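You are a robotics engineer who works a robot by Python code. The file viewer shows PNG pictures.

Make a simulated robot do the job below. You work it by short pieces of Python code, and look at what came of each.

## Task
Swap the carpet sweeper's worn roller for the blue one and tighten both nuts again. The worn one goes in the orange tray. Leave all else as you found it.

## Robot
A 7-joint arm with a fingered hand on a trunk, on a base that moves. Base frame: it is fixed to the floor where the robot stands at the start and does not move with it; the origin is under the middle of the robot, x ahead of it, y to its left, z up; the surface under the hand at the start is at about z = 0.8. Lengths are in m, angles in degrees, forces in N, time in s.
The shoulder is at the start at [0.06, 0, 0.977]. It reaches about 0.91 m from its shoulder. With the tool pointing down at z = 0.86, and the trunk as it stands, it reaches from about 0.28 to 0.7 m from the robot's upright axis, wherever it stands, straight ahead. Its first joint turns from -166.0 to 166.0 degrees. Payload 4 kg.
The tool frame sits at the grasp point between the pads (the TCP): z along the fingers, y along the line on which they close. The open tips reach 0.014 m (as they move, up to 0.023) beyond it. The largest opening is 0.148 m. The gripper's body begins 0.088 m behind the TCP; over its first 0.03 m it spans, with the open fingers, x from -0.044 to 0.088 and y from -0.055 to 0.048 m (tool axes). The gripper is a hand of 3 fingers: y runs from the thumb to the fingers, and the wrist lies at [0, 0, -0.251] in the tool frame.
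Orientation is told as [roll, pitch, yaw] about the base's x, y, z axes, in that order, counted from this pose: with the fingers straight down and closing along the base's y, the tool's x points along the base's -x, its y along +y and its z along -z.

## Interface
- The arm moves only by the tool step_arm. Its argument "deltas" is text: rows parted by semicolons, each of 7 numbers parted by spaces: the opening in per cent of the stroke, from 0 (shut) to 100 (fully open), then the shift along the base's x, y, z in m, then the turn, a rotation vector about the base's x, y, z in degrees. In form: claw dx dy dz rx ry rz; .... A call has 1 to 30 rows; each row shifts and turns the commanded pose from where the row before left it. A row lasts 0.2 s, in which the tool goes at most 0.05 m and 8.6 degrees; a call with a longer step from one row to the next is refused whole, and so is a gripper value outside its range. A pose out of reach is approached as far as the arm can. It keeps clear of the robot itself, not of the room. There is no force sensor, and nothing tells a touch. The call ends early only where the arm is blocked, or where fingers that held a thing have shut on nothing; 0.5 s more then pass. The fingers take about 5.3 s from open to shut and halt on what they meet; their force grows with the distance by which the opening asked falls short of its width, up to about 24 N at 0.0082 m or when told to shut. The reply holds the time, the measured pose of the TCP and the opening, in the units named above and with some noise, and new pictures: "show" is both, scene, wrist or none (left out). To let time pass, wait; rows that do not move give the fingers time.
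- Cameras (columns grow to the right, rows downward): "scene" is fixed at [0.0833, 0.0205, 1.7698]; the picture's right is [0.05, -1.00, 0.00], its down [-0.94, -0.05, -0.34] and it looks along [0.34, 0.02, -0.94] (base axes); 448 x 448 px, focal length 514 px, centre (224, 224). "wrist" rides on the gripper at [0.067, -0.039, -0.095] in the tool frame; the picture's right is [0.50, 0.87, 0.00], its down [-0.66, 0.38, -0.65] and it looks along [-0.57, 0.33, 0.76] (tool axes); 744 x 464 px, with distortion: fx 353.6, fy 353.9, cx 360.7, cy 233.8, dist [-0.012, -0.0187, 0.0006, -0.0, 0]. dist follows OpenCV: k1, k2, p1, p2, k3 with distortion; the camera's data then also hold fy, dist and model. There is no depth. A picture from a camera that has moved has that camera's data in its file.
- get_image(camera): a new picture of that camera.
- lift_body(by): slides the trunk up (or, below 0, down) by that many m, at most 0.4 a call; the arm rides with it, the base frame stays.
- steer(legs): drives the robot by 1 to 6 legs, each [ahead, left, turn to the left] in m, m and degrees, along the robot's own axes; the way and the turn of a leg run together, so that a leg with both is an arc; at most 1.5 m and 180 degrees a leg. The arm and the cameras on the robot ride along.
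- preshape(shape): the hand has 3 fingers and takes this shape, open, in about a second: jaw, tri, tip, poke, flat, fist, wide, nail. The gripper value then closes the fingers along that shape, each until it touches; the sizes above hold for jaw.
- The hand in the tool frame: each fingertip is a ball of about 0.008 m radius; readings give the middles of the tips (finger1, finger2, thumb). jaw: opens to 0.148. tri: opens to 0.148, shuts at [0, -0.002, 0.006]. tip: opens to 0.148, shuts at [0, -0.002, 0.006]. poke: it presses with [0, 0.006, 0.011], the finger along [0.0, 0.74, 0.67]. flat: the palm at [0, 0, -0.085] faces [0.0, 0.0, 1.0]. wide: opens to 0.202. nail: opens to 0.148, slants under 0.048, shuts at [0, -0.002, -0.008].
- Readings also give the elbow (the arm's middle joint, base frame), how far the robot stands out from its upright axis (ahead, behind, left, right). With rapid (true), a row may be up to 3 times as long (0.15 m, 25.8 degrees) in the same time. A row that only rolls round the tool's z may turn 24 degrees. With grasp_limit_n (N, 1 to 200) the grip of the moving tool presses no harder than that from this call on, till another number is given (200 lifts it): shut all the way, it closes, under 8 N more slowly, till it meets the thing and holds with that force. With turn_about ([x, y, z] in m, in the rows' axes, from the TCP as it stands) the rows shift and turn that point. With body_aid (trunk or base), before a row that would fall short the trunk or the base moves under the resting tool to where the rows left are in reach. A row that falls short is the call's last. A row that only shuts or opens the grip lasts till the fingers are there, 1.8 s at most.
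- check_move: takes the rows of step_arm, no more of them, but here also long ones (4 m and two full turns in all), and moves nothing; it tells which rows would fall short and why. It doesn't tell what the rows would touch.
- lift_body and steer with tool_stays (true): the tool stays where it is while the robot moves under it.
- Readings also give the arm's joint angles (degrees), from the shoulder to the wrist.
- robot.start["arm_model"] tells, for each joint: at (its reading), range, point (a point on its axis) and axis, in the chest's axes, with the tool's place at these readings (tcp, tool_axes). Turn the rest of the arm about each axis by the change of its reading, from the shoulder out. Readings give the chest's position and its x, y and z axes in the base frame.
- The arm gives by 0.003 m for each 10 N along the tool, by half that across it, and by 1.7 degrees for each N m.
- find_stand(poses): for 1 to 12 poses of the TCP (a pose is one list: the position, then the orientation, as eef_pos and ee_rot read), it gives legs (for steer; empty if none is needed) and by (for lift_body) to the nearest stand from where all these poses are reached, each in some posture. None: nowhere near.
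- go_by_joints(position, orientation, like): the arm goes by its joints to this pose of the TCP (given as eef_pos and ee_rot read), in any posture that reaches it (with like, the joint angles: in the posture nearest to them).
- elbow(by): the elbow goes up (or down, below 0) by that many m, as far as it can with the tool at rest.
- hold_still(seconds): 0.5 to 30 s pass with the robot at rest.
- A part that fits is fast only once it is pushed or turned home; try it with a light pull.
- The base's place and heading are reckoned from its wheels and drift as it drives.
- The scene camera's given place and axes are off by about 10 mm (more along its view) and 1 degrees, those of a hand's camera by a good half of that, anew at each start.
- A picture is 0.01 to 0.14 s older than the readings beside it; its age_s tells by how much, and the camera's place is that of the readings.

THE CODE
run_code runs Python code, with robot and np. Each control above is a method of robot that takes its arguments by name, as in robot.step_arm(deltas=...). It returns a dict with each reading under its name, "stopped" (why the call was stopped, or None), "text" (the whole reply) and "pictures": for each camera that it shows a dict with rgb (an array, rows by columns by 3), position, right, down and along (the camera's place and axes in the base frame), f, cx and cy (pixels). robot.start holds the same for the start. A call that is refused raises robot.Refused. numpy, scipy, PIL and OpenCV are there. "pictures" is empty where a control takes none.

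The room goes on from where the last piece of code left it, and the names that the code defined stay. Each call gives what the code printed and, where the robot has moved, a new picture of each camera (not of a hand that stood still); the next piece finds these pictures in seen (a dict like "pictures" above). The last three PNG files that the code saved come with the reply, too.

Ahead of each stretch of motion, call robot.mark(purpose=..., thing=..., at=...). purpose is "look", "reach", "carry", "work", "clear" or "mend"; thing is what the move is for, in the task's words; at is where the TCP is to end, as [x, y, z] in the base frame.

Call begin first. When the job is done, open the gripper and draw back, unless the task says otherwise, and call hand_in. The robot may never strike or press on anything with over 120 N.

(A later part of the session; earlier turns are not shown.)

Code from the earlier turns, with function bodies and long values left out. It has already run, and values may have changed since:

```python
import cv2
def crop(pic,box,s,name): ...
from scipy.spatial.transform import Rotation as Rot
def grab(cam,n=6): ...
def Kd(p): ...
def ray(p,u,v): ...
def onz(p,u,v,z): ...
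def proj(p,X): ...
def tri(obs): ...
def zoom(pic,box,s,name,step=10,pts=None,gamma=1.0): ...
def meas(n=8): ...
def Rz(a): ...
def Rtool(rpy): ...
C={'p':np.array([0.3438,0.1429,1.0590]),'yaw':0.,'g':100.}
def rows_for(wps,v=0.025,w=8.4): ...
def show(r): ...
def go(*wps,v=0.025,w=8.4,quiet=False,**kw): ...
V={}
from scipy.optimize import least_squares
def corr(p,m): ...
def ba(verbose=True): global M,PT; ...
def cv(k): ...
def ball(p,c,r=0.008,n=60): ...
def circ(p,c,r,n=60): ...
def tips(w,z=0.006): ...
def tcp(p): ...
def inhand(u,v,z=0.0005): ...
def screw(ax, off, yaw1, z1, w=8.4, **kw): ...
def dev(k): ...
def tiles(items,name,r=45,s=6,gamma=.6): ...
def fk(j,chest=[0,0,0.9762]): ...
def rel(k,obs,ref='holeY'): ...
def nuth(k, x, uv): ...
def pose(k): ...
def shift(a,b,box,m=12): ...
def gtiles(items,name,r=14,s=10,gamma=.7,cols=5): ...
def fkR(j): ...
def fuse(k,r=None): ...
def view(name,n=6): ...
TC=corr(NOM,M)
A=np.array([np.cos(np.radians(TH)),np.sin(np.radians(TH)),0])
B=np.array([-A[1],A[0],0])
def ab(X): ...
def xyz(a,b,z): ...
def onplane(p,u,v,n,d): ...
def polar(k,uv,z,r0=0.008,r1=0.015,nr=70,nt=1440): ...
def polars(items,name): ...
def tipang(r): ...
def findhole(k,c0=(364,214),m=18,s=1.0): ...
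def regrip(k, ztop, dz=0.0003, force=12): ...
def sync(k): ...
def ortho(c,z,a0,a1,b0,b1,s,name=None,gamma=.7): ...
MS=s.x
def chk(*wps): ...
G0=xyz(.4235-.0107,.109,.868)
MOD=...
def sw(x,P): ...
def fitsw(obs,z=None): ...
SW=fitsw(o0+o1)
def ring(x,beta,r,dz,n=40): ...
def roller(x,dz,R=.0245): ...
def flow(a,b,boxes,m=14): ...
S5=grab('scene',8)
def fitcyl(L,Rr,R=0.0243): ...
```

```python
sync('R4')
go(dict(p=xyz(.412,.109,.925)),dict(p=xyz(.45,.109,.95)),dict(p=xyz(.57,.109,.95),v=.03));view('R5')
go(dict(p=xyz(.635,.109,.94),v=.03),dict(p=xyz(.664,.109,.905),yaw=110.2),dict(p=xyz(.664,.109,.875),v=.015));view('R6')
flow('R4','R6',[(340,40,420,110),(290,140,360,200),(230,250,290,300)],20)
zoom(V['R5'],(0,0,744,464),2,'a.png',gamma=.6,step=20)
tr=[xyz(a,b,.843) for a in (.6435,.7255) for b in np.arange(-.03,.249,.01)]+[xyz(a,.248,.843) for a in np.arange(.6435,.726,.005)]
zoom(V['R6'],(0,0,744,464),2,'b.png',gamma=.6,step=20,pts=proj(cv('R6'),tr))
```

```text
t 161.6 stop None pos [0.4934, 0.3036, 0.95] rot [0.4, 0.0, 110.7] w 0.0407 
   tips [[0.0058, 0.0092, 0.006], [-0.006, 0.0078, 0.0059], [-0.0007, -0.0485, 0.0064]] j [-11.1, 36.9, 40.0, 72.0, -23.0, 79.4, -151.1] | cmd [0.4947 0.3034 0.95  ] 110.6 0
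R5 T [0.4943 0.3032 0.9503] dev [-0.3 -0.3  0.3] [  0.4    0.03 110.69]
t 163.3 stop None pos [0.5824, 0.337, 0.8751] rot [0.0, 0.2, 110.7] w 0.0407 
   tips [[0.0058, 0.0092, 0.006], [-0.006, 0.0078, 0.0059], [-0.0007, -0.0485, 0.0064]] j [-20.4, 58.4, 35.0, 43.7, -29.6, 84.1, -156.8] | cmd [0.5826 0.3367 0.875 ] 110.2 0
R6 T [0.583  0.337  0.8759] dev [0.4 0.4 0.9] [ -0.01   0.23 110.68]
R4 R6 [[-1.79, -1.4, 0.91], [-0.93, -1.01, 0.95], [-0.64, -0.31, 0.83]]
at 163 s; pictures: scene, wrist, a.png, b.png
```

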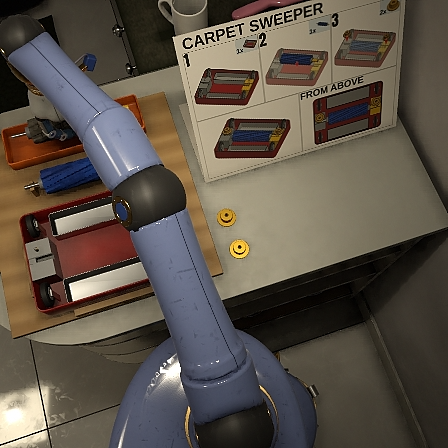

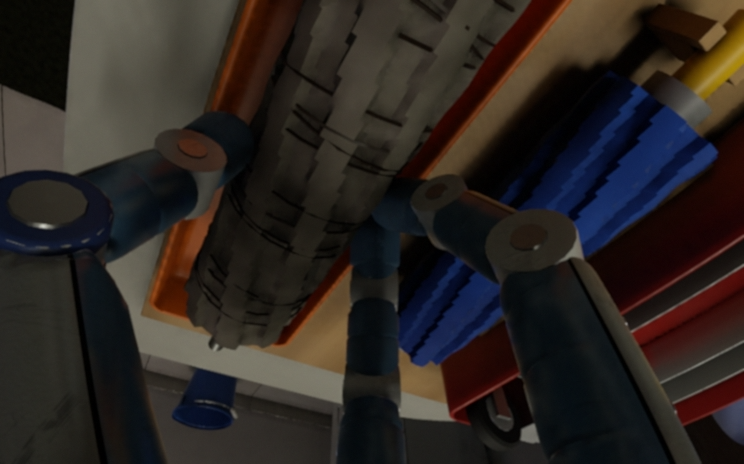

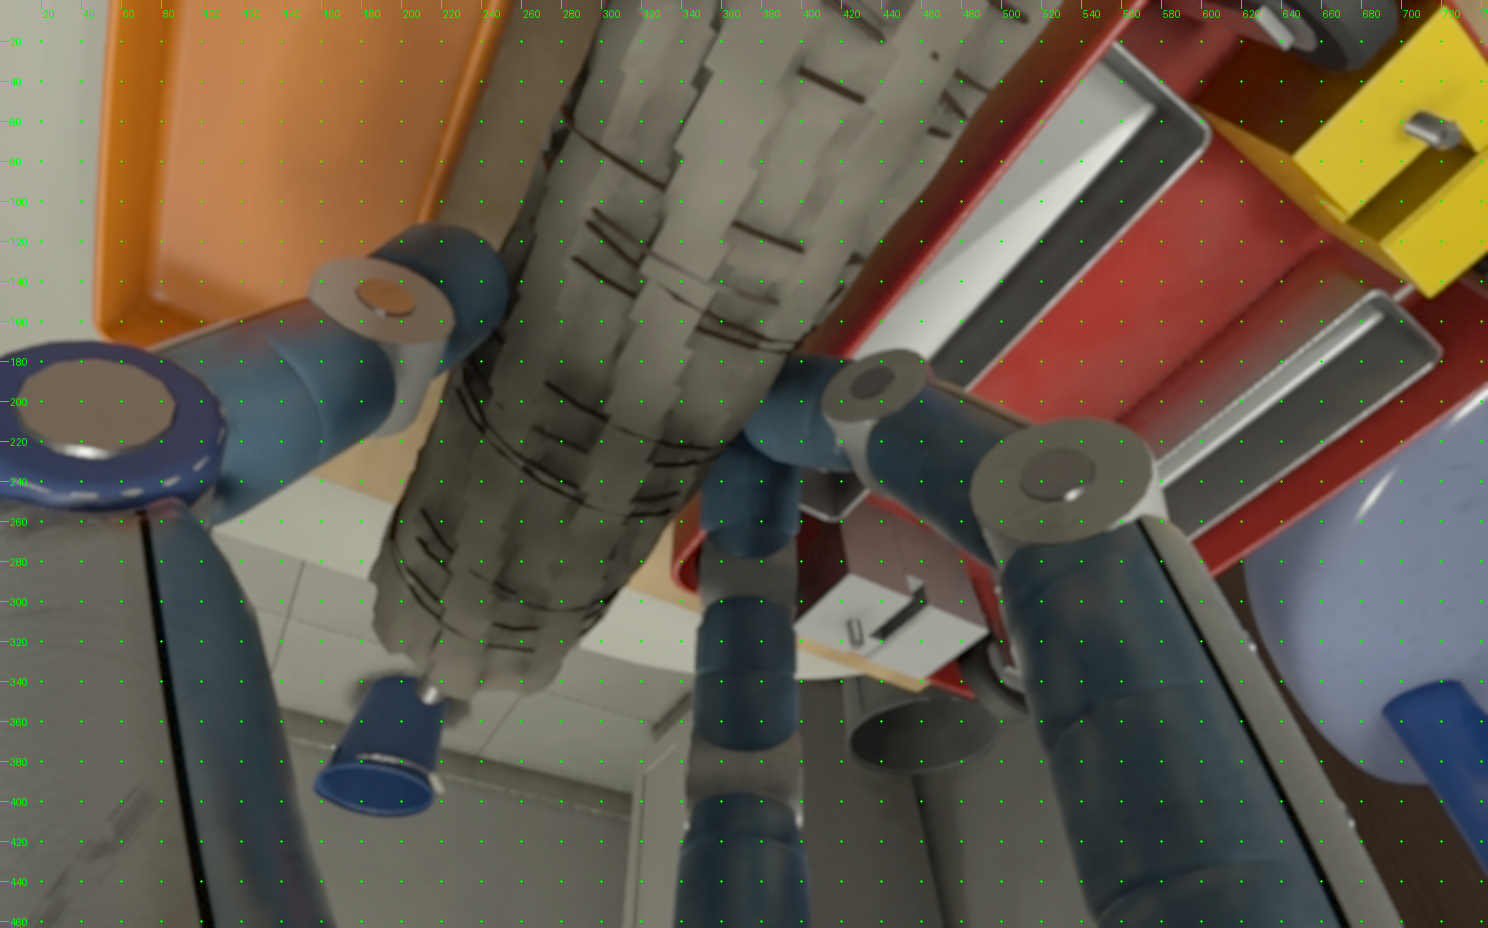

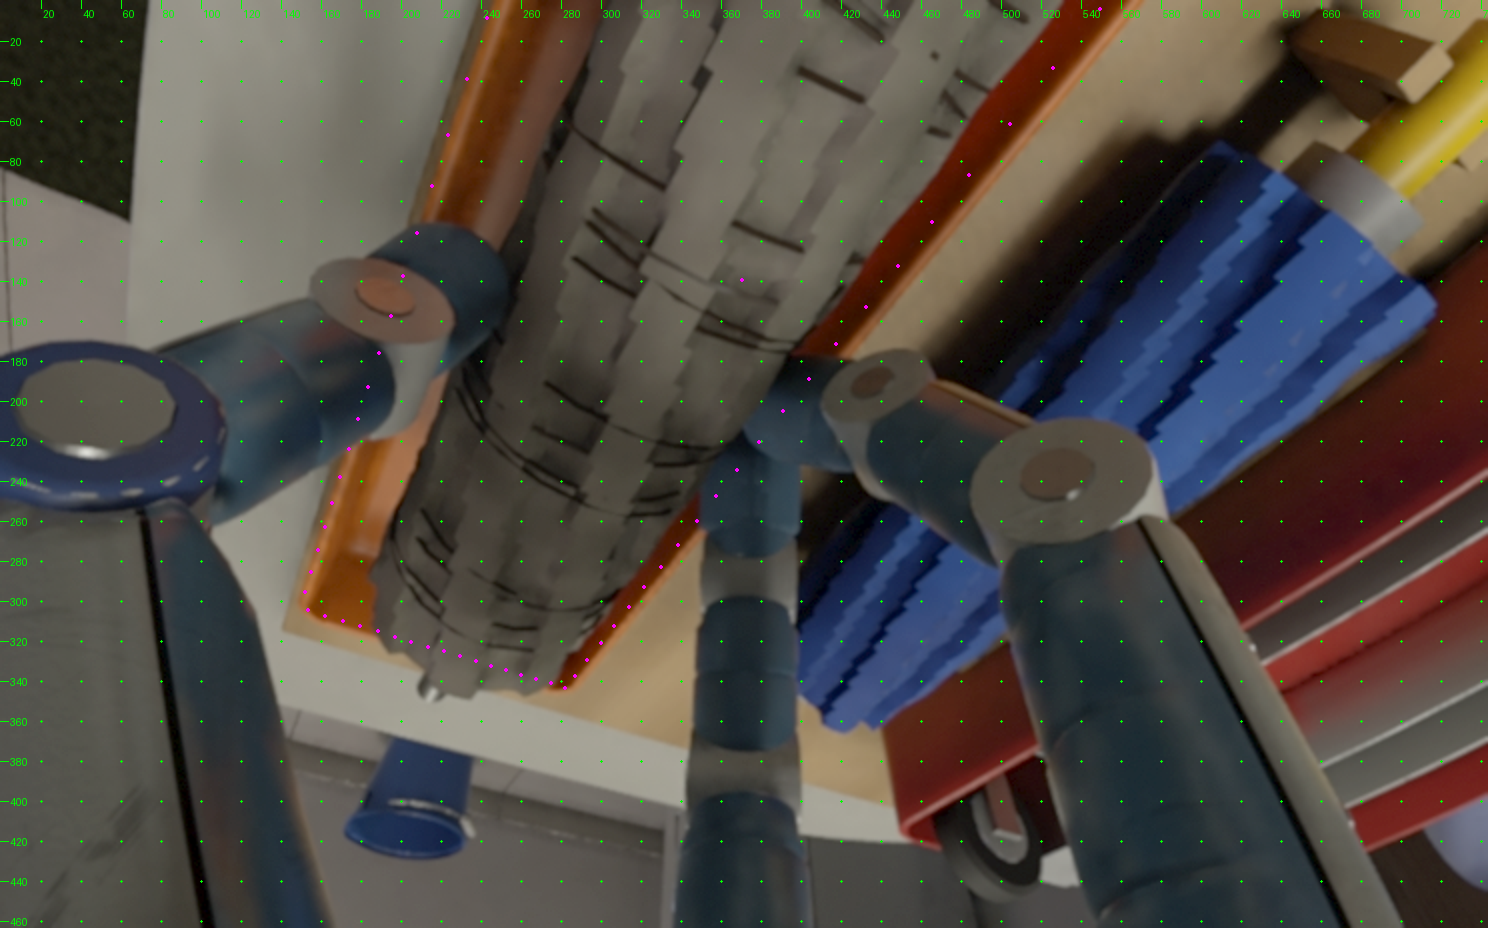

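```python
sync('R6')
go(dict(p=xyz(.6635,.109,.8540),n=4));view('R7',3)
flow('R6','R7',[(340,40,420,110),(290,140,360,200),(230,250,290,300)],20)
robot.mark(purpose='clear',thing='worn roller',at=list(xyz(.673,.109,.90)))
go(*[dict(p=xyz(.6635+.001*i,.109,.8540),g=5+4.5*i,n=1) for i in range(1,6)]);view('R8',3)
flow('R7','R8',[(340,40,420,110),(290,140,360,200),(230,250,290,300)],30)
zoom(V['R8'],(0,0,744,464),2,'b.png',gamma=.6,step=20,pts=proj(cv('R8'),tr))
```

```text
t 164.4 stop None pos [0.5815, 0.3355, 0.8528] rot [-0.1, 0.2, 110.7] w 0.0408 
   tips [[0.006, 0.006, 0.0059], [-0.0057, 0.0067, 0.0059], [-0.0007, -0.0485, 0.0064]] j [-19.6, 58.6, 34.8, 47.5, -29.8, 80.5, -155.9] | cmd [0.5821 0.3365 0.854 ] 110.7 0
R7 T [0.5816 0.3361 0.854 ] dev [-0.6 -0.4  0. ] [ -0.1    0.17 110.74]
R6 R7 [[-0.83, 5.98, 0.98], [-1.26, 4.61, 0.98], [0.03, -1.18, 0.94]]
t 165.9 stop None pos [0.5861, 0.339, 0.8549] rot [-0.3, 0.2, 110.7] w 0.0444 
   tips [[0.0174, 0.0165, 0.0049], [-0.0157, 0.0158, 0.0049], [-0.0001, -0.0411, 0.0072]] j [-20.3, 59.9, 34.6, 44.6, -30.0, 81.7, -156.7] | cmd [0.5868 0.3383 0.854 ] 110.7 27.5
R8 T [0.5868 0.3385 0.8549] dev [-0.   0.2  0.9] [ -0.24   0.17 110.76]
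R7 R8 [[28.03, 15.83, 0.92], [26.07, 10.16, 0.94], [23.54, 5.0, 0.89]]
at 166 s; pictures: scene, wrist, b.png
```

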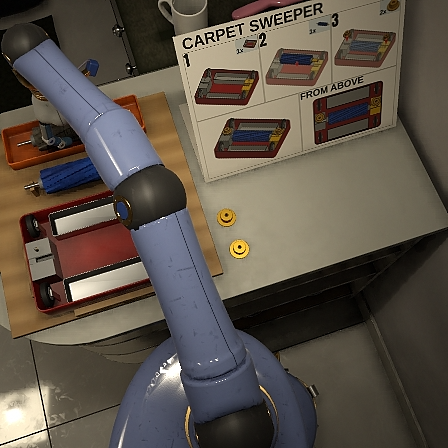

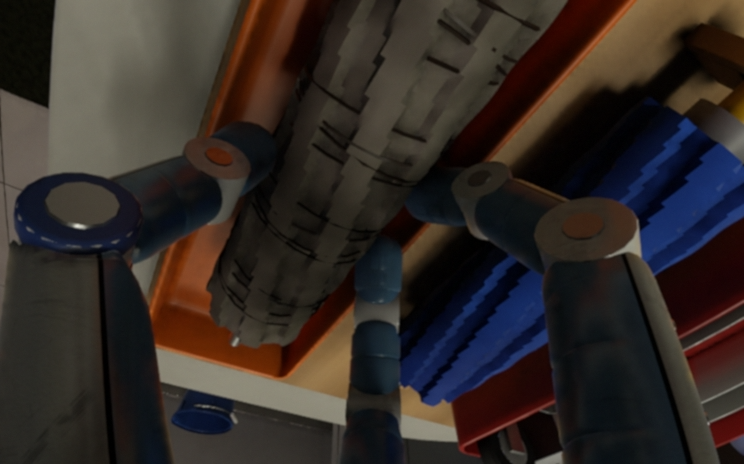

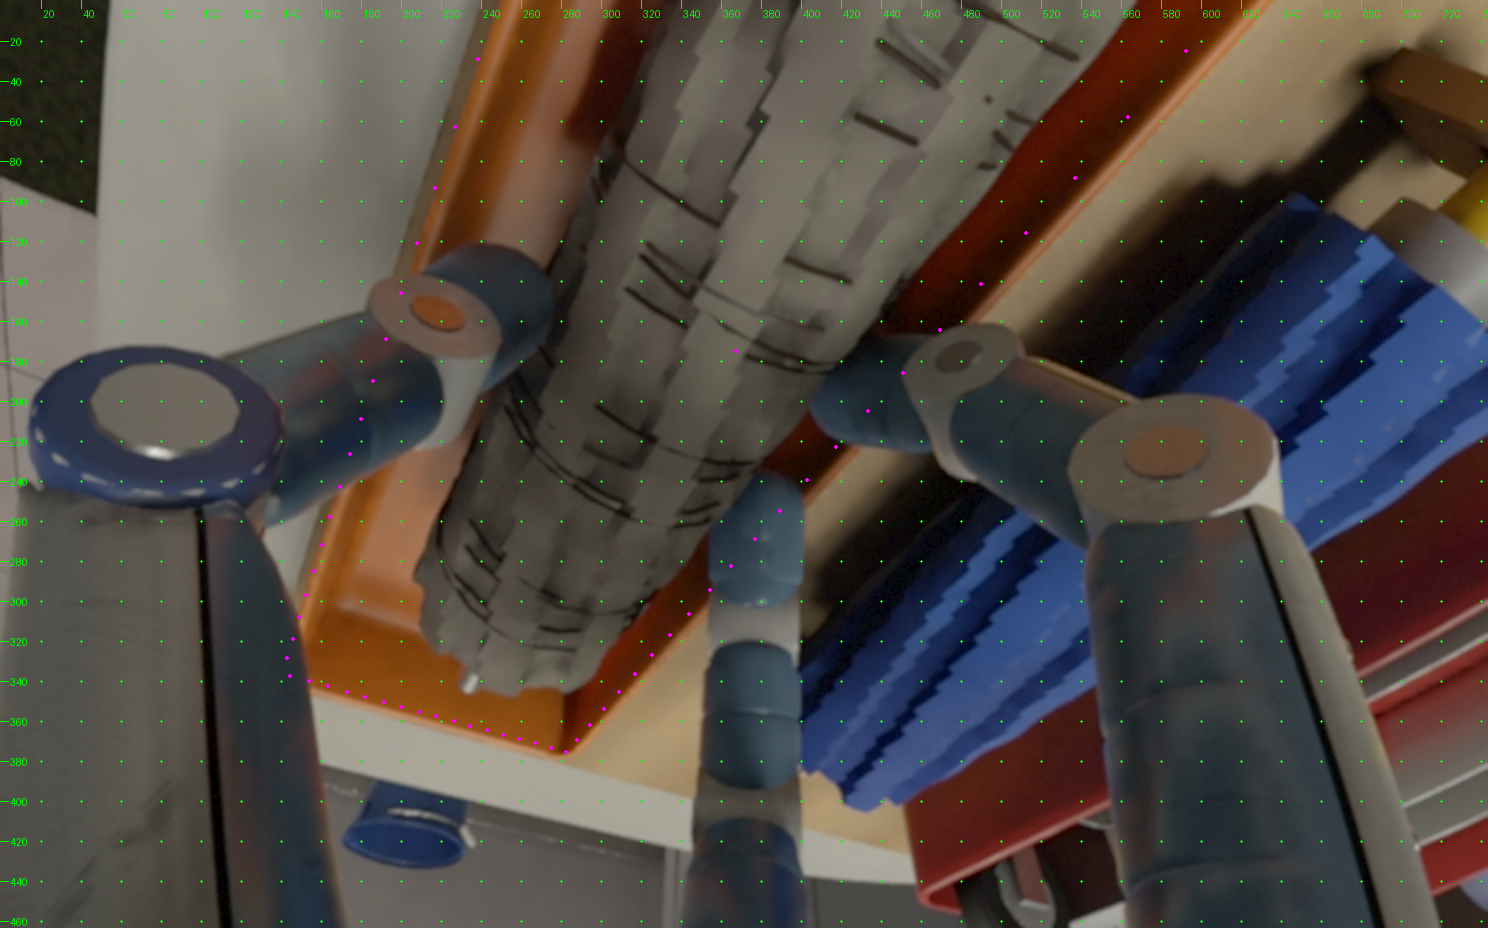

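```python
go(dict(p=xyz(.670,.109,.8545),g=34,n=1),dict(p=xyz(.6712,.109,.855),g=41,n=1),dict(p=xyz(.672,.109,.8555),g=48,n=1),dict(g=48),dict(p=xyz(.672,.109,.868),n=2),quiet=True);view('R9',3)
robot.mark(purpose='reach',thing='blue roller',at=list(xyz(.574,.109,.851)))
go(dict(p=xyz(.670,.109,.895),g=58,n=2),dict(p=xyz(.64,.109,.915)),dict(p=xyz(.59,.109,.915)),dict(p=xyz(.574,.109,.90),yaw=110.3));view('B0',8)
BL=np.array([*xyz(.5835,.1092,.8452),20.3])
zoom(V['B0'],(0,0,744,464),2,'a.png',gamma=.6,step=20,pts=proj(cv('B0'),roller(BL,0,.0255)))
zoom(V['R6'],(380,0,744,400),3,'b.png',gamma=.6,step=20,pts=proj(cv('R6'),roller(BL,0,.0255)))
zoom(V['R0'],(210,255,450,385),6,'c.png',gamma=.6,step=20,pts=proj(cv('R0'),roller(BL,0,.0255)))
```

```text
R9 T [0.5894 0.3401 0.8676] dev [-0.7  0.6 -0.4] [ -0.13   0.09 110.71]
t 169.8 stop None pos [0.4986, 0.305, 0.8997] rot [0.0, 0.0, 110.1] w 0.0855 
   tips [[0.0448, 0.0263, 0.0065], [-0.0437, 0.0254, 0.006], [-0.0003, -0.0511, 0.0058]] j [-11.2, 39.1, 38.4, 77.4, -24.4, 71.7, -149.3] | cmd [0.4984 0.3049 0.9   ] 110.3 58
B0 T [0.4981 0.305  0.9   ] dev [-0.3  0.2 -0. ] [ -0.01   0.01 110.16]
at 170 s; pictures: scene, wrist, a.png, b.png, c.png
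```

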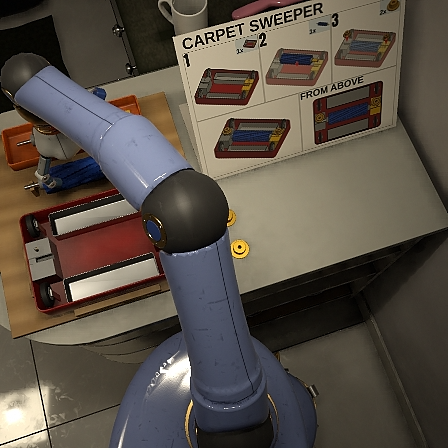

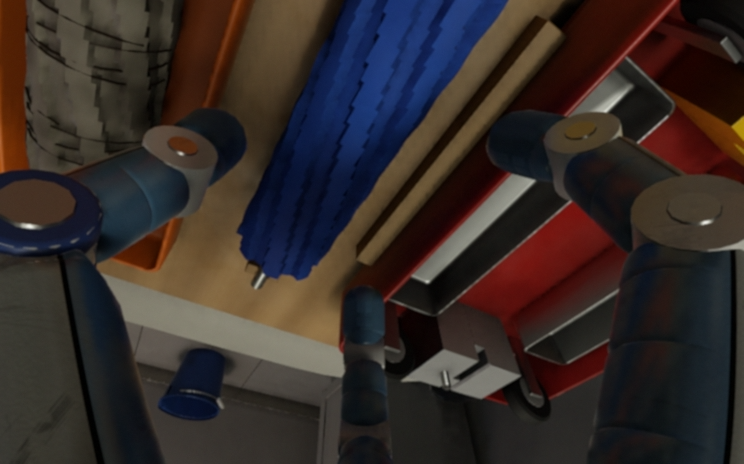

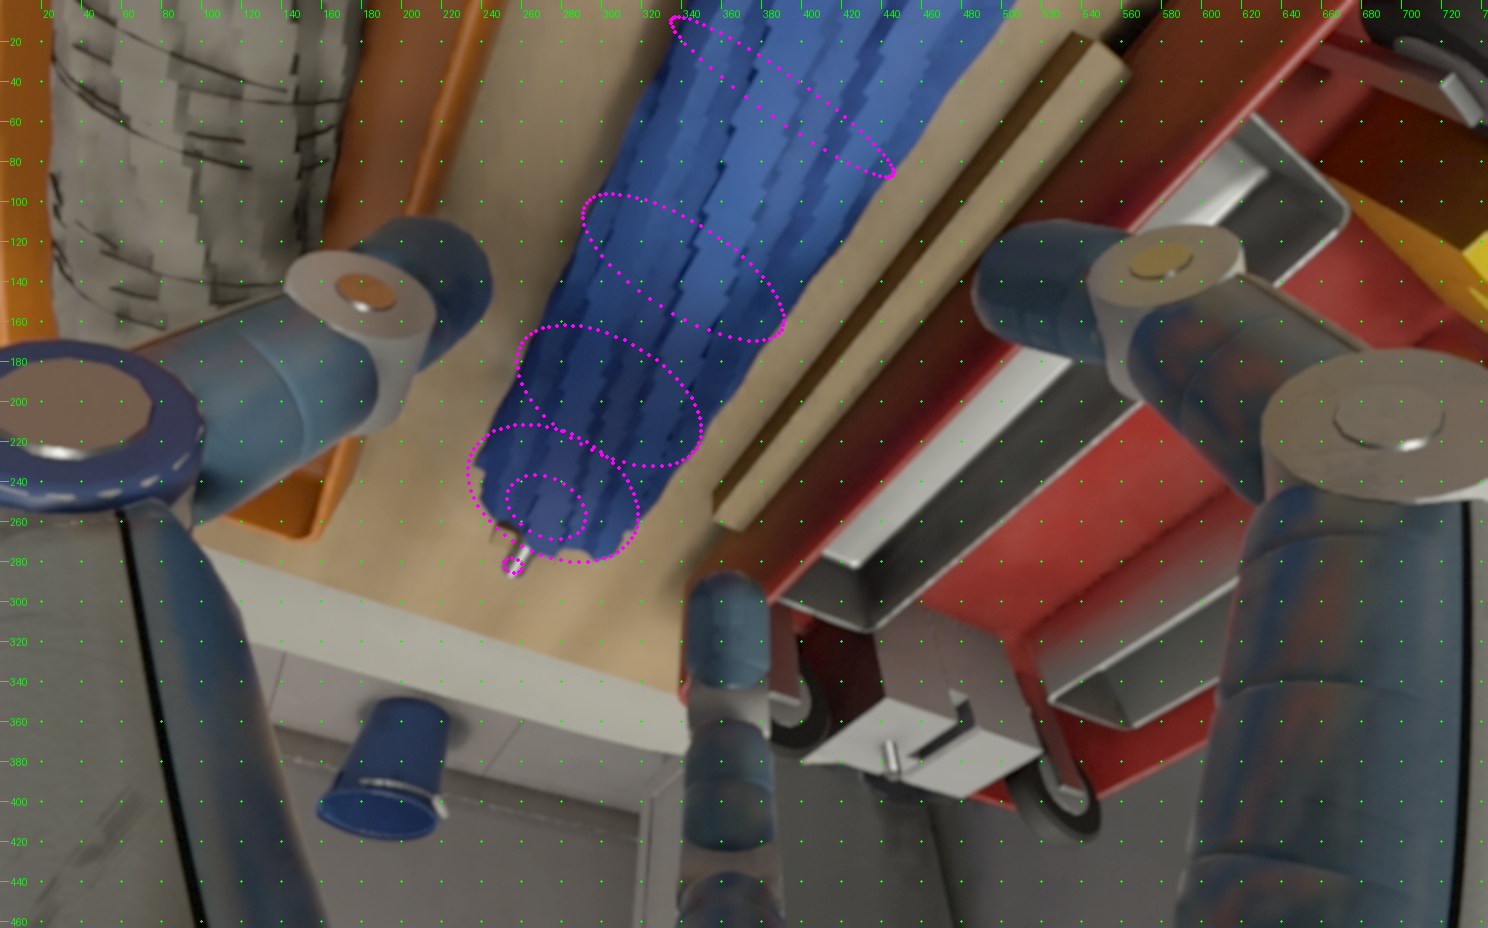

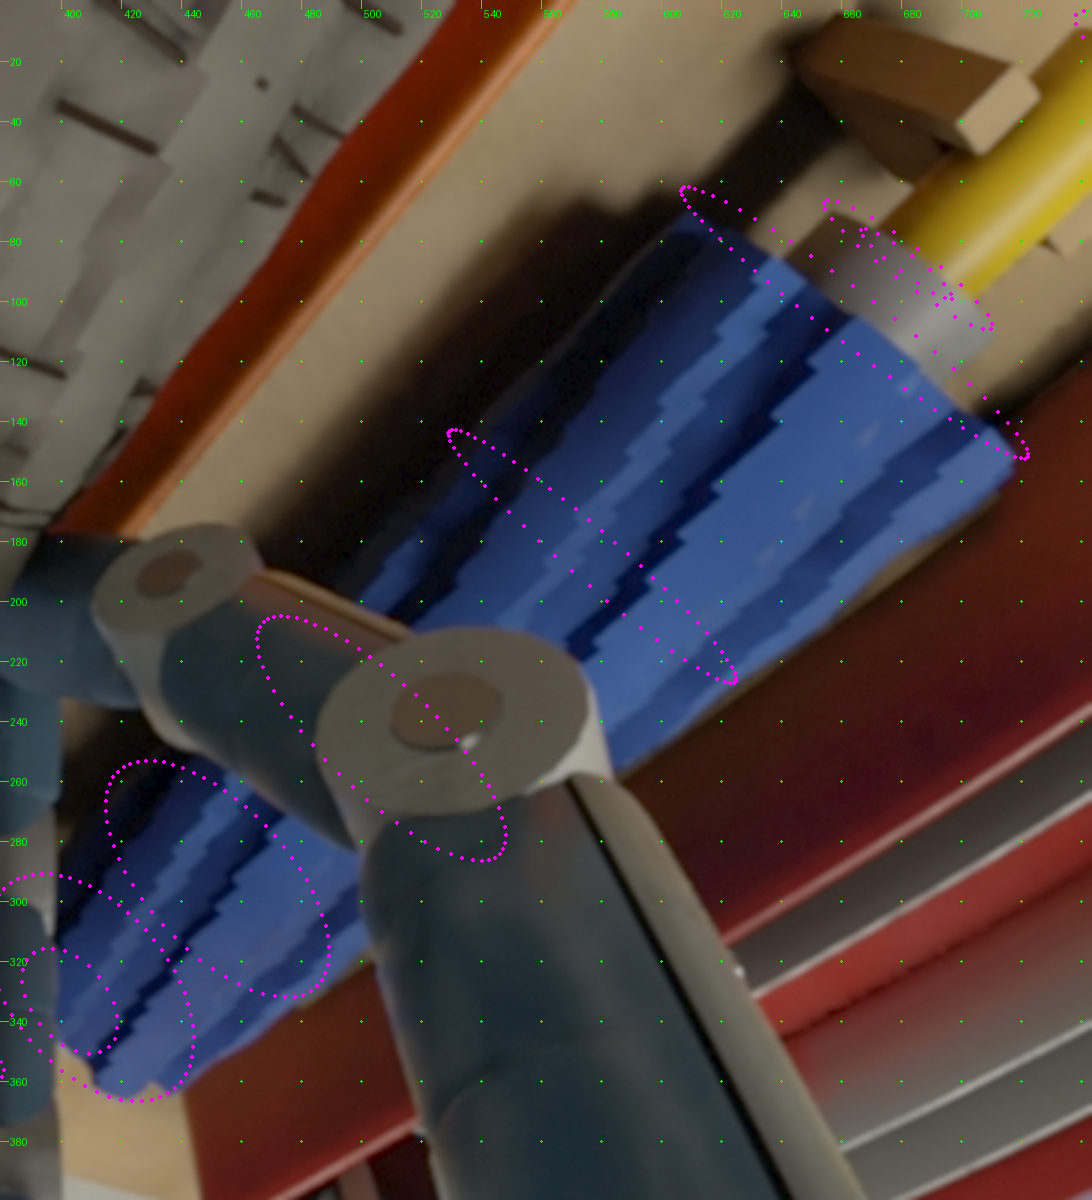

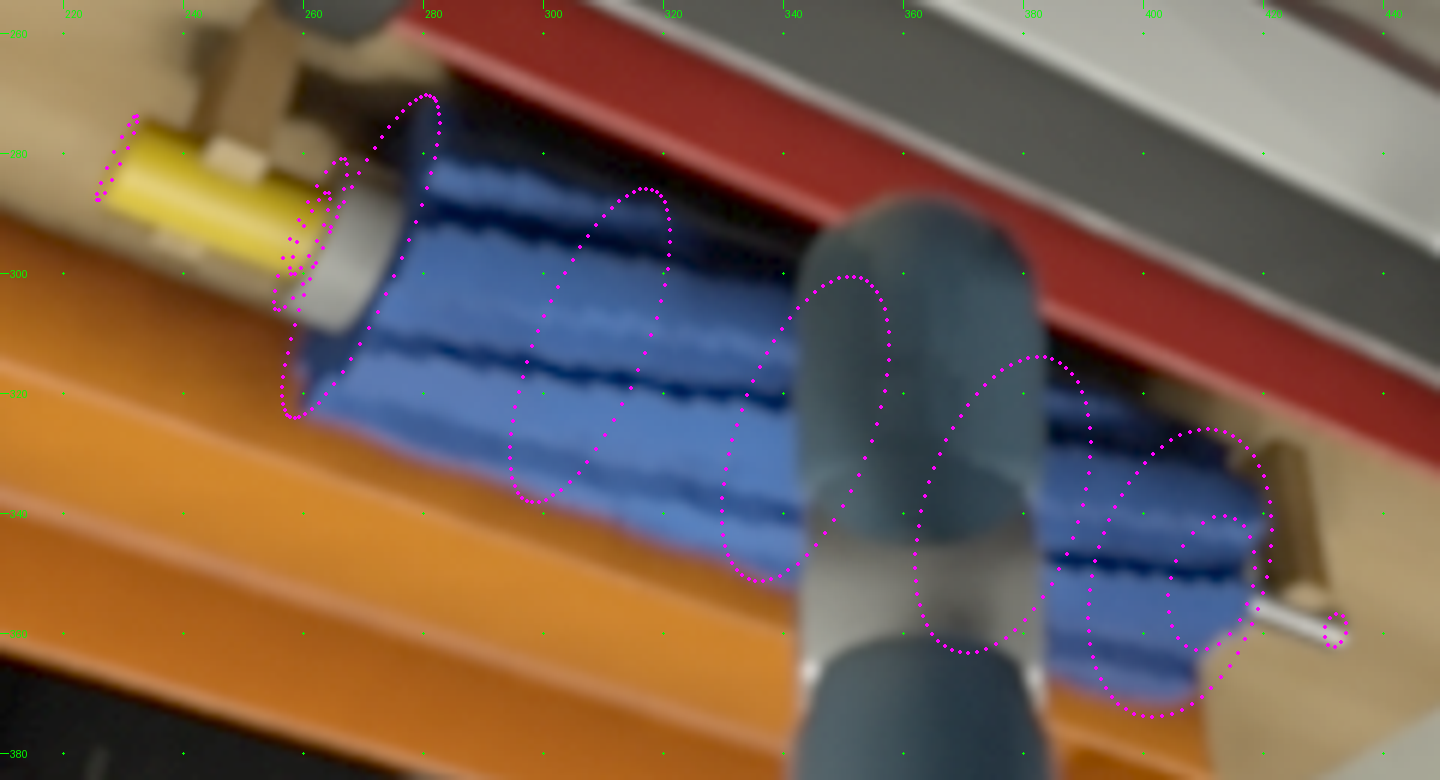

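```python
sync('B0')
go(dict(p=xyz(.574,.1098,.866),yaw=110.3,n=3),dict(p=xyz(.574,.1098,.8512),n=2));view('B1',8)
go(dict(g=40),grasp_limit_n=12);view('B2',8)
BX=[(350,20,450,100),(290,140,360,200),(230,250,300,330)]
flow('B1','B2',BX,18)
zoom(V['B1'],(100,0,620,400),2.5,'a.png',gamma=.6,step=20,pts=proj(cv('B1'),roller(BL+[*(.0006*B+[0,0,.0003]),0],0,.025)))
zoom(V['B2'],(100,0,620,400),2.5,'b.png',gamma=.6,step=20)
```

```text
t 171.1 stop None pos [0.4987, 0.3054, 0.8503] rot [0.1, 0.1, 110.1] w 0.0855 
   tips [[0.0448, 0.0263, 0.0065], [-0.0437, 0.0254, 0.006], [-0.0003, -0.0511, 0.0058]] j [-11.7, 42.3, 37.0, 81.1, -26.5, 65.5, -147.7] | cmd [0.4981 0.3056 0.8512] 110.3 58
B1 T [0.4985 0.3056 0.851 ] dev [ 0.4 -0.  -0.2] [  0.1    0.11 110.18]
t 172.4 stop None pos [0.4974, 0.3049, 0.8506] rot [0.1, 0.1, 110.2] w 0.0572 
   tips [[0.0257, 0.0194, 0.0038], [-0.0257, 0.0193, 0.0051], [0.0004, -0.0394, 0.0056]] j [-11.7, 42.2, 37.0, 81.2, -26.4, 65.5, -147.7] | cmd [0.4981 0.3056 0.8512] 110.3 40
B2 T [0.4977 0.3055 0.8511] dev [-0.4 -0.1 -0.1] [  0.11   0.06 110.23]
B1 B2 [[-9.0, -9.09, 0.95], [-8.19, -7.17, 0.96], [-8.09, 6.02, 0.92]]
at 172 s; pictures: scene, wrist, a.png, b.png
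```

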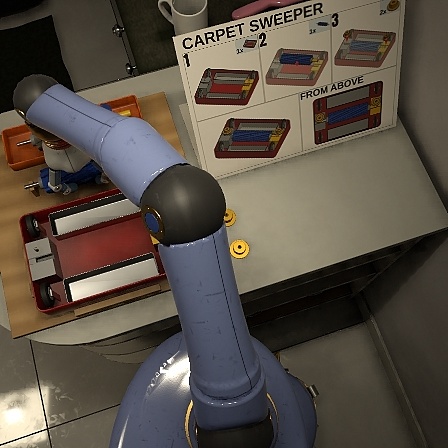

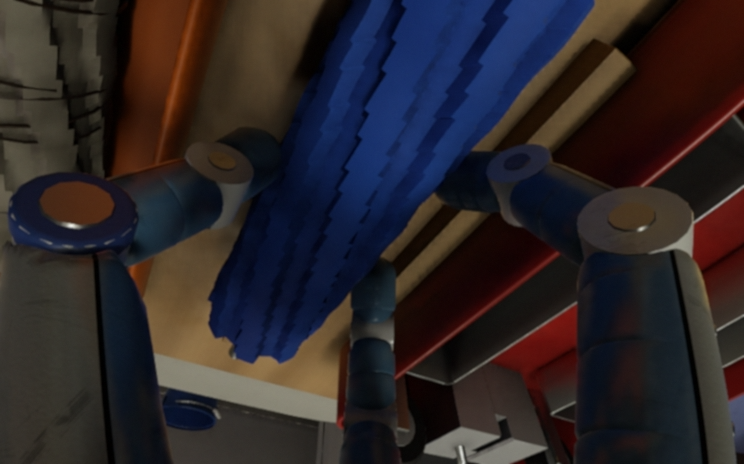

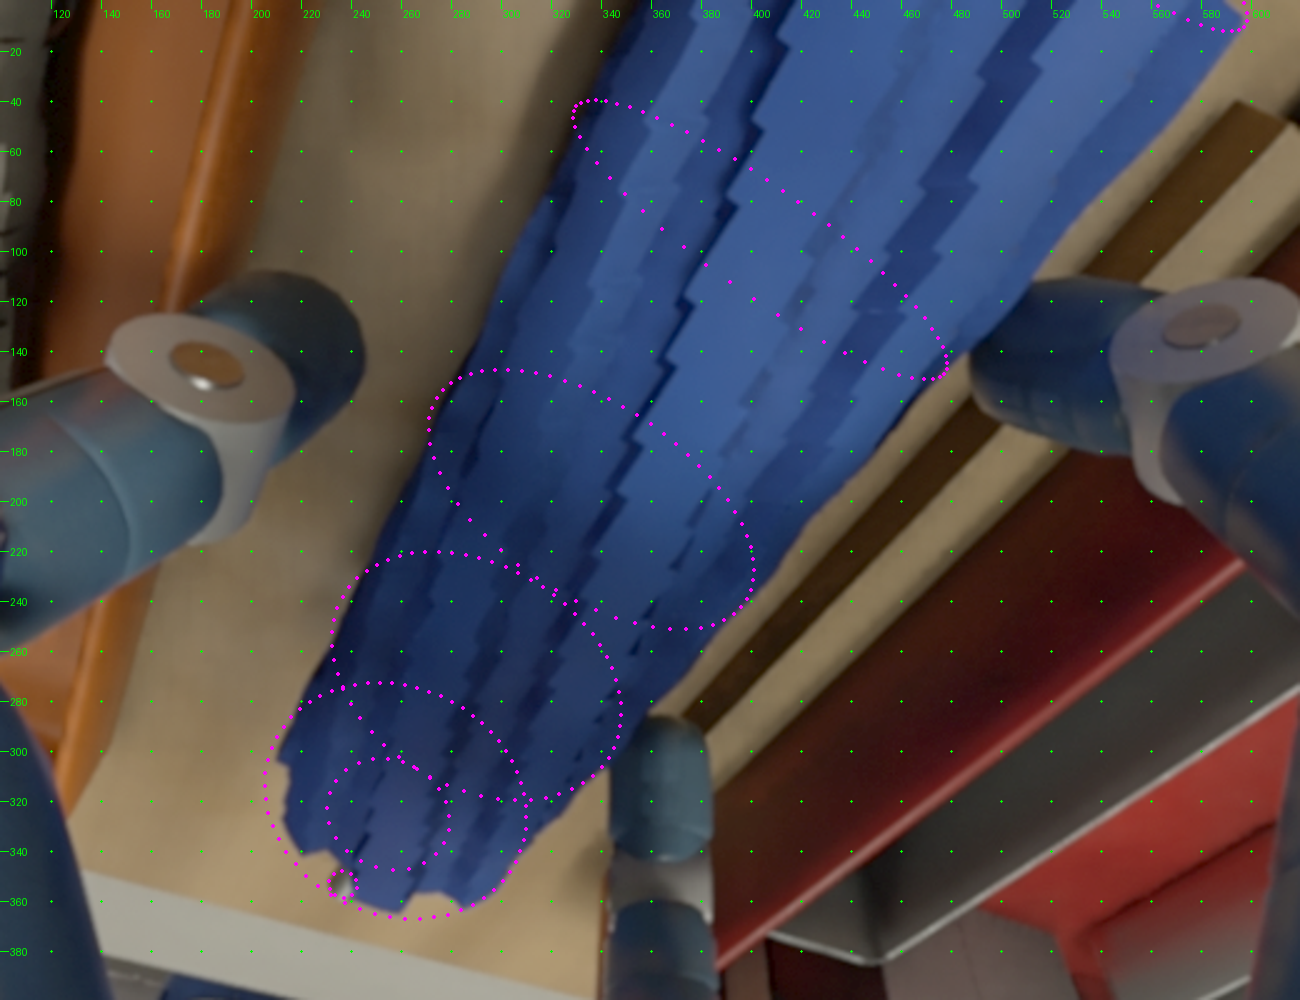

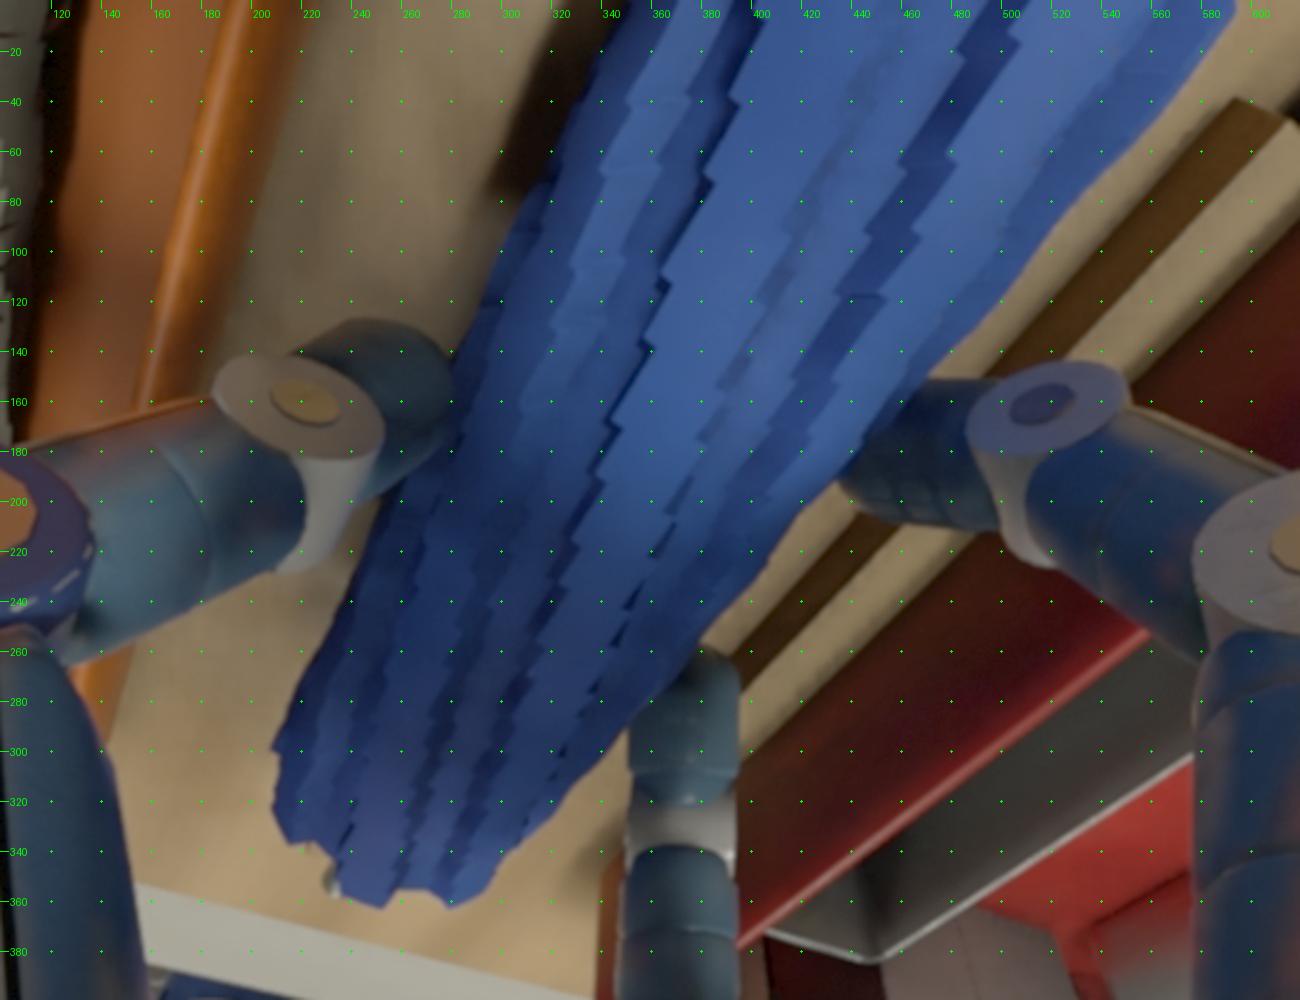

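```python
go(dict(g=36));view('B3',6)
flow('B2','B3',BX,18)
robot.mark(purpose='carry',thing='blue roller',at=list(xyz(.413,.109,.868)))
go(dict(p=C['p']+[0,0,.004],n=2),dict(p=C['p']+[0,0,.02],n=3));view('B4',8)
flow('B3','B4',BX,18)
zoom(V['B4'],(100,0,620,400),2.5,'b.png',gamma=.6,step=20)
```

```text
t 173.3 stop None pos [0.497, 0.3047, 0.8506] rot [0.1, 0.1, 110.2] w 0.0571 
   tips [[0.0269, 0.0183, 0.0046], [-0.0268, 0.0175, 0.0054], [0.0004, -0.0394, 0.0056]] j [-11.7, 42.2, 37.0, 81.2, -26.5, 65.5, -147.7] | cmd [0.4981 0.3056 0.8512] 110.3 36
B3 T [0.4977 0.3053 0.8511] dev [-0.5 -0.3 -0.1] [  0.1    0.1  110.26]
B2 B3 [[-1.9, -1.54, 0.99], [-2.02, -1.04, 0.99], [-1.24, -1.12, 0.98]]
t 174.9 stop None pos [0.4984, 0.3065, 0.8702] rot [0.0, 0.0, 110.1] w 0.0582 
   tips [[0.0257, 0.0158, 0.0057], [-0.0255, 0.0164, 0.0047], [-0.001, -0.0412, 0.0055]] j [-11.5, 41.0, 37.7, 79.6, -25.7, 68.0, -148.3] | cmd [0.4981 0.3056 0.8712] 110.3 36
B4 T [0.4988 0.3063 0.8708] dev [ 0.6  0.7 -0.4] [ -0.02   0.04 110.24]
B3 B4 [[-7.18, -5.86, 0.99], [-7.23, -4.29, 0.99], [-6.78, -1.22, 0.98]]
at 175 s; pictures: scene, wrist, b.png
```

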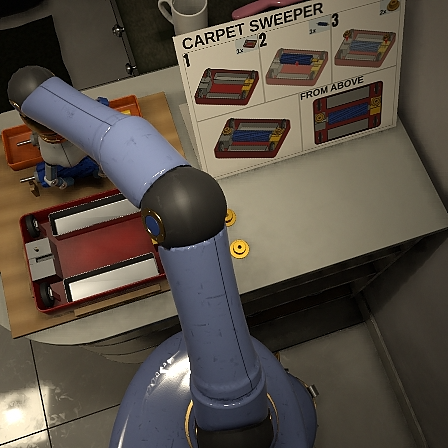

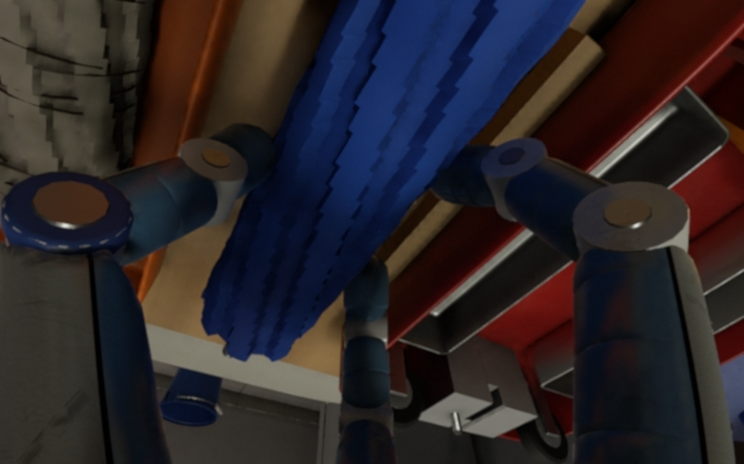

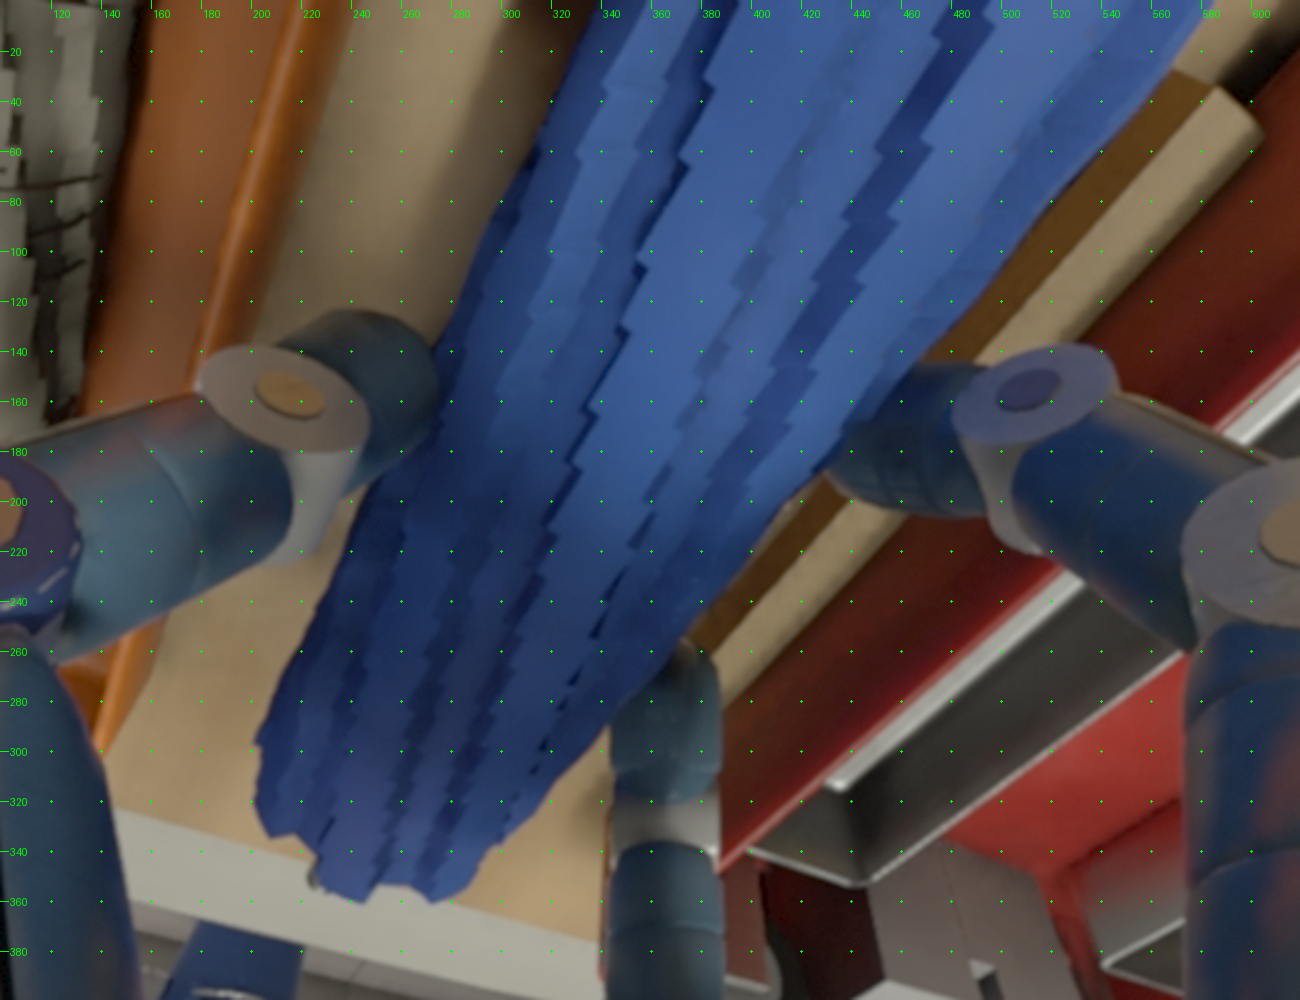

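```python
sync('B4')
go(dict(p=xyz(.573,.1095,.915)),dict(p=xyz(.545,.1093,.938)),dict(p=xyz(.44,.109,.938)),dict(p=xyz(.411,.1088,.915),yaw=110.6),dict(p=xyz(.411,.1088,.897),n=2));view('B5',10)
flow('B4','B5',BX,18)
def gray(k):
    a=V[k]['rgb'][...,2].astype(np.float32);a=np.log(a+5);a=a-cv2.GaussianBlur(a,(0,0),12);return np.clip(128+a*150,0,255).astype(np.uint8)
def track(ks,pose0,R=.0238):
    c0,d0=pose0;mask=np.zeros((464,744),np.uint8)
    cv2.fillPoly(mask,[np.array([(365,22),(540,22),(420,175),(345,280),(285,350),(245,350),(225,315),(290,150)])],255)
    p0=cv2.goodFeaturesToTrack(gray(ks[0]),120,.02,9,mask=mask,blockSize=7);p=p0.copy();ok=np.ones(len(p),bool)
    for a,b in zip(ks[:-1],ks[1:]):
        s0=shift(a,b,(290,140,360,200),18)[:2].astype(np.float32)
        q,st,e=cv2.calcOpticalFlowPyrLK(gray(a),gray(b),p,p+s0,winSize=(21,21),maxLevel=1,flags=cv2.OPTFLOW_USE_INITIAL_FLOW);ok&=st[:,0]>0;p=q
    X=[]
    for uv in p0[:,0]:
        r=ray(TC,*uv);o=TC['position']-c0;rp=r-(r@d0)*d0;op=o-(o@d0)*d0
        disc=(rp@op)**2-(rp@rp)*(op@op-R*R);X.append(TC['position']+r*(-(rp@op)-np.sqrt(max(disc,0)))/(rp@rp))
    X=np.array(X)[ok];uv=p[ok,0]
    s=least_squares(lambda x:(proj(TC,Rot.from_rotvec(x[3:]).apply(X-c0)+c0+x[:3])-uv).ravel(),np.zeros(6),x_scale=.001,loss='cauchy',f_scale=.7)
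    c=c0+s.x[:3];d=Rot.from_rotvec(s.x[3:]).apply(d0)
    print(ks[-1],'n',ok.sum(),'med',np.median(abs(s.fun)).round(2),'c',c,'rot',np.degrees(s.x[3:]).round(2),'pin',c-.117*d,proj(TC,c-.117*d),'yellow',c+.117*d);return c,d
T,R=V['B1']['T'],V['B1']['R'];BL2=BL+[*(.0006*B+[0,0,.0003]),0]
pose0=(R.T@(BL2[:3]-T),R.T@(Rz(20.3)@[0,-1,0]));print(pose0)
track(['B1','B2','B3'],pose0);track(['B1','B2','B3','B4'],pose0);RP=track(['B1','B2','B3','B4','B5'],pose0)
fitsw([('B0','gFI',(443,348.3)),('B0','gFO',(401,380)),('B0','gNI',(520,374.5)),('B0','gNO',(481,398.5))],.8686)
fitsw([('R5','gFI',(425,286)),('R5','gNI',(494,314.5)),('R5','gNO',(459.5,339)),('R5','FI',(645,78)),('R5','NI',(714,148.5)),('R5','sY',(722,66.5))])
zoom(V['B5'],(130,220,370,400),6,'a.png',gamma=.6,pts=proj(cv('B5'),sw(SW,list(MOD.values()))))
S6=grab('scene',10);ortho(corr(S6,MS),0.8686,0.36,0.50,0.14,0.26,8000,'b.png')
```

```text
t 177.7 stop None pos [0.345, 0.2453, 0.897] rot [-0.1, 0.1, 110.7] w 0.0585 
   tips [[0.0257, 0.0158, 0.0057], [-0.0255, 0.0164, 0.0047], [-0.001, -0.0412, 0.0055]] j [0.4, 13.0, 46.3, 115.7, -11.4, 55.8, -149.2] | cmd [0.346  0.2471 0.897 ] 110.6 36
B5 T [0.3451 0.2461 0.8969] dev [-0.9 -1.  -0.1] [ -0.02   0.09 110.74]
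B4 B5 [[-0.12, -0.9, 0.88], [-0.69, 0.25, 0.93], [-0.16, -0.59, 0.9]]
(array([-0.0003, -0.0092,  0.0054]), array([ 1.    , -0.0021,  0.0019]))
B3 n 73 med 0.37 c [-0.     -0.0111  0.0057] rot [-3.19 -0.18  0.09] pin [-0.117  -0.0111  0.0051] [[232.874  352.0266]] yellow [ 0.117  -0.0112  0.0063]
B4 n 73 med 0.46 c [-0.0003 -0.0135  0.006 ] rot [-2.7  -0.58  0.48] pin [-0.1173 -0.0143  0.0046] [[226.5432 351.4929]] yellow [ 0.1167 -0.0127  0.0074]
B5 n 72 med 0.68 c [-0.0002 -0.0138  0.0059] rot [-2.55 -0.58  0.56] pin [-0.1171 -0.0147  0.0045] [[225.7047 351.3495]] yellow [ 0.1168 -0.0128  0.0073]
sweeper [ 0.357   0.2564  0.8686 21.1636] [0.4246 0.1136 0.8686] [-2.4  1.2  3.7 -2.9 -0.4  0.7 -0.8 -0.1  0.2]
sweeper [ 0.3594  0.2524  0.8698 20.4927] [0.4254 0.1091 0.8698] [-0.8 -0.7  0.4 -0.4  0.8  0.1 -2.4 -0.6 -0.7 -0.6  2.8  1.5]
at 178 s; pictures: scene, wrist, a.png, b.png
```

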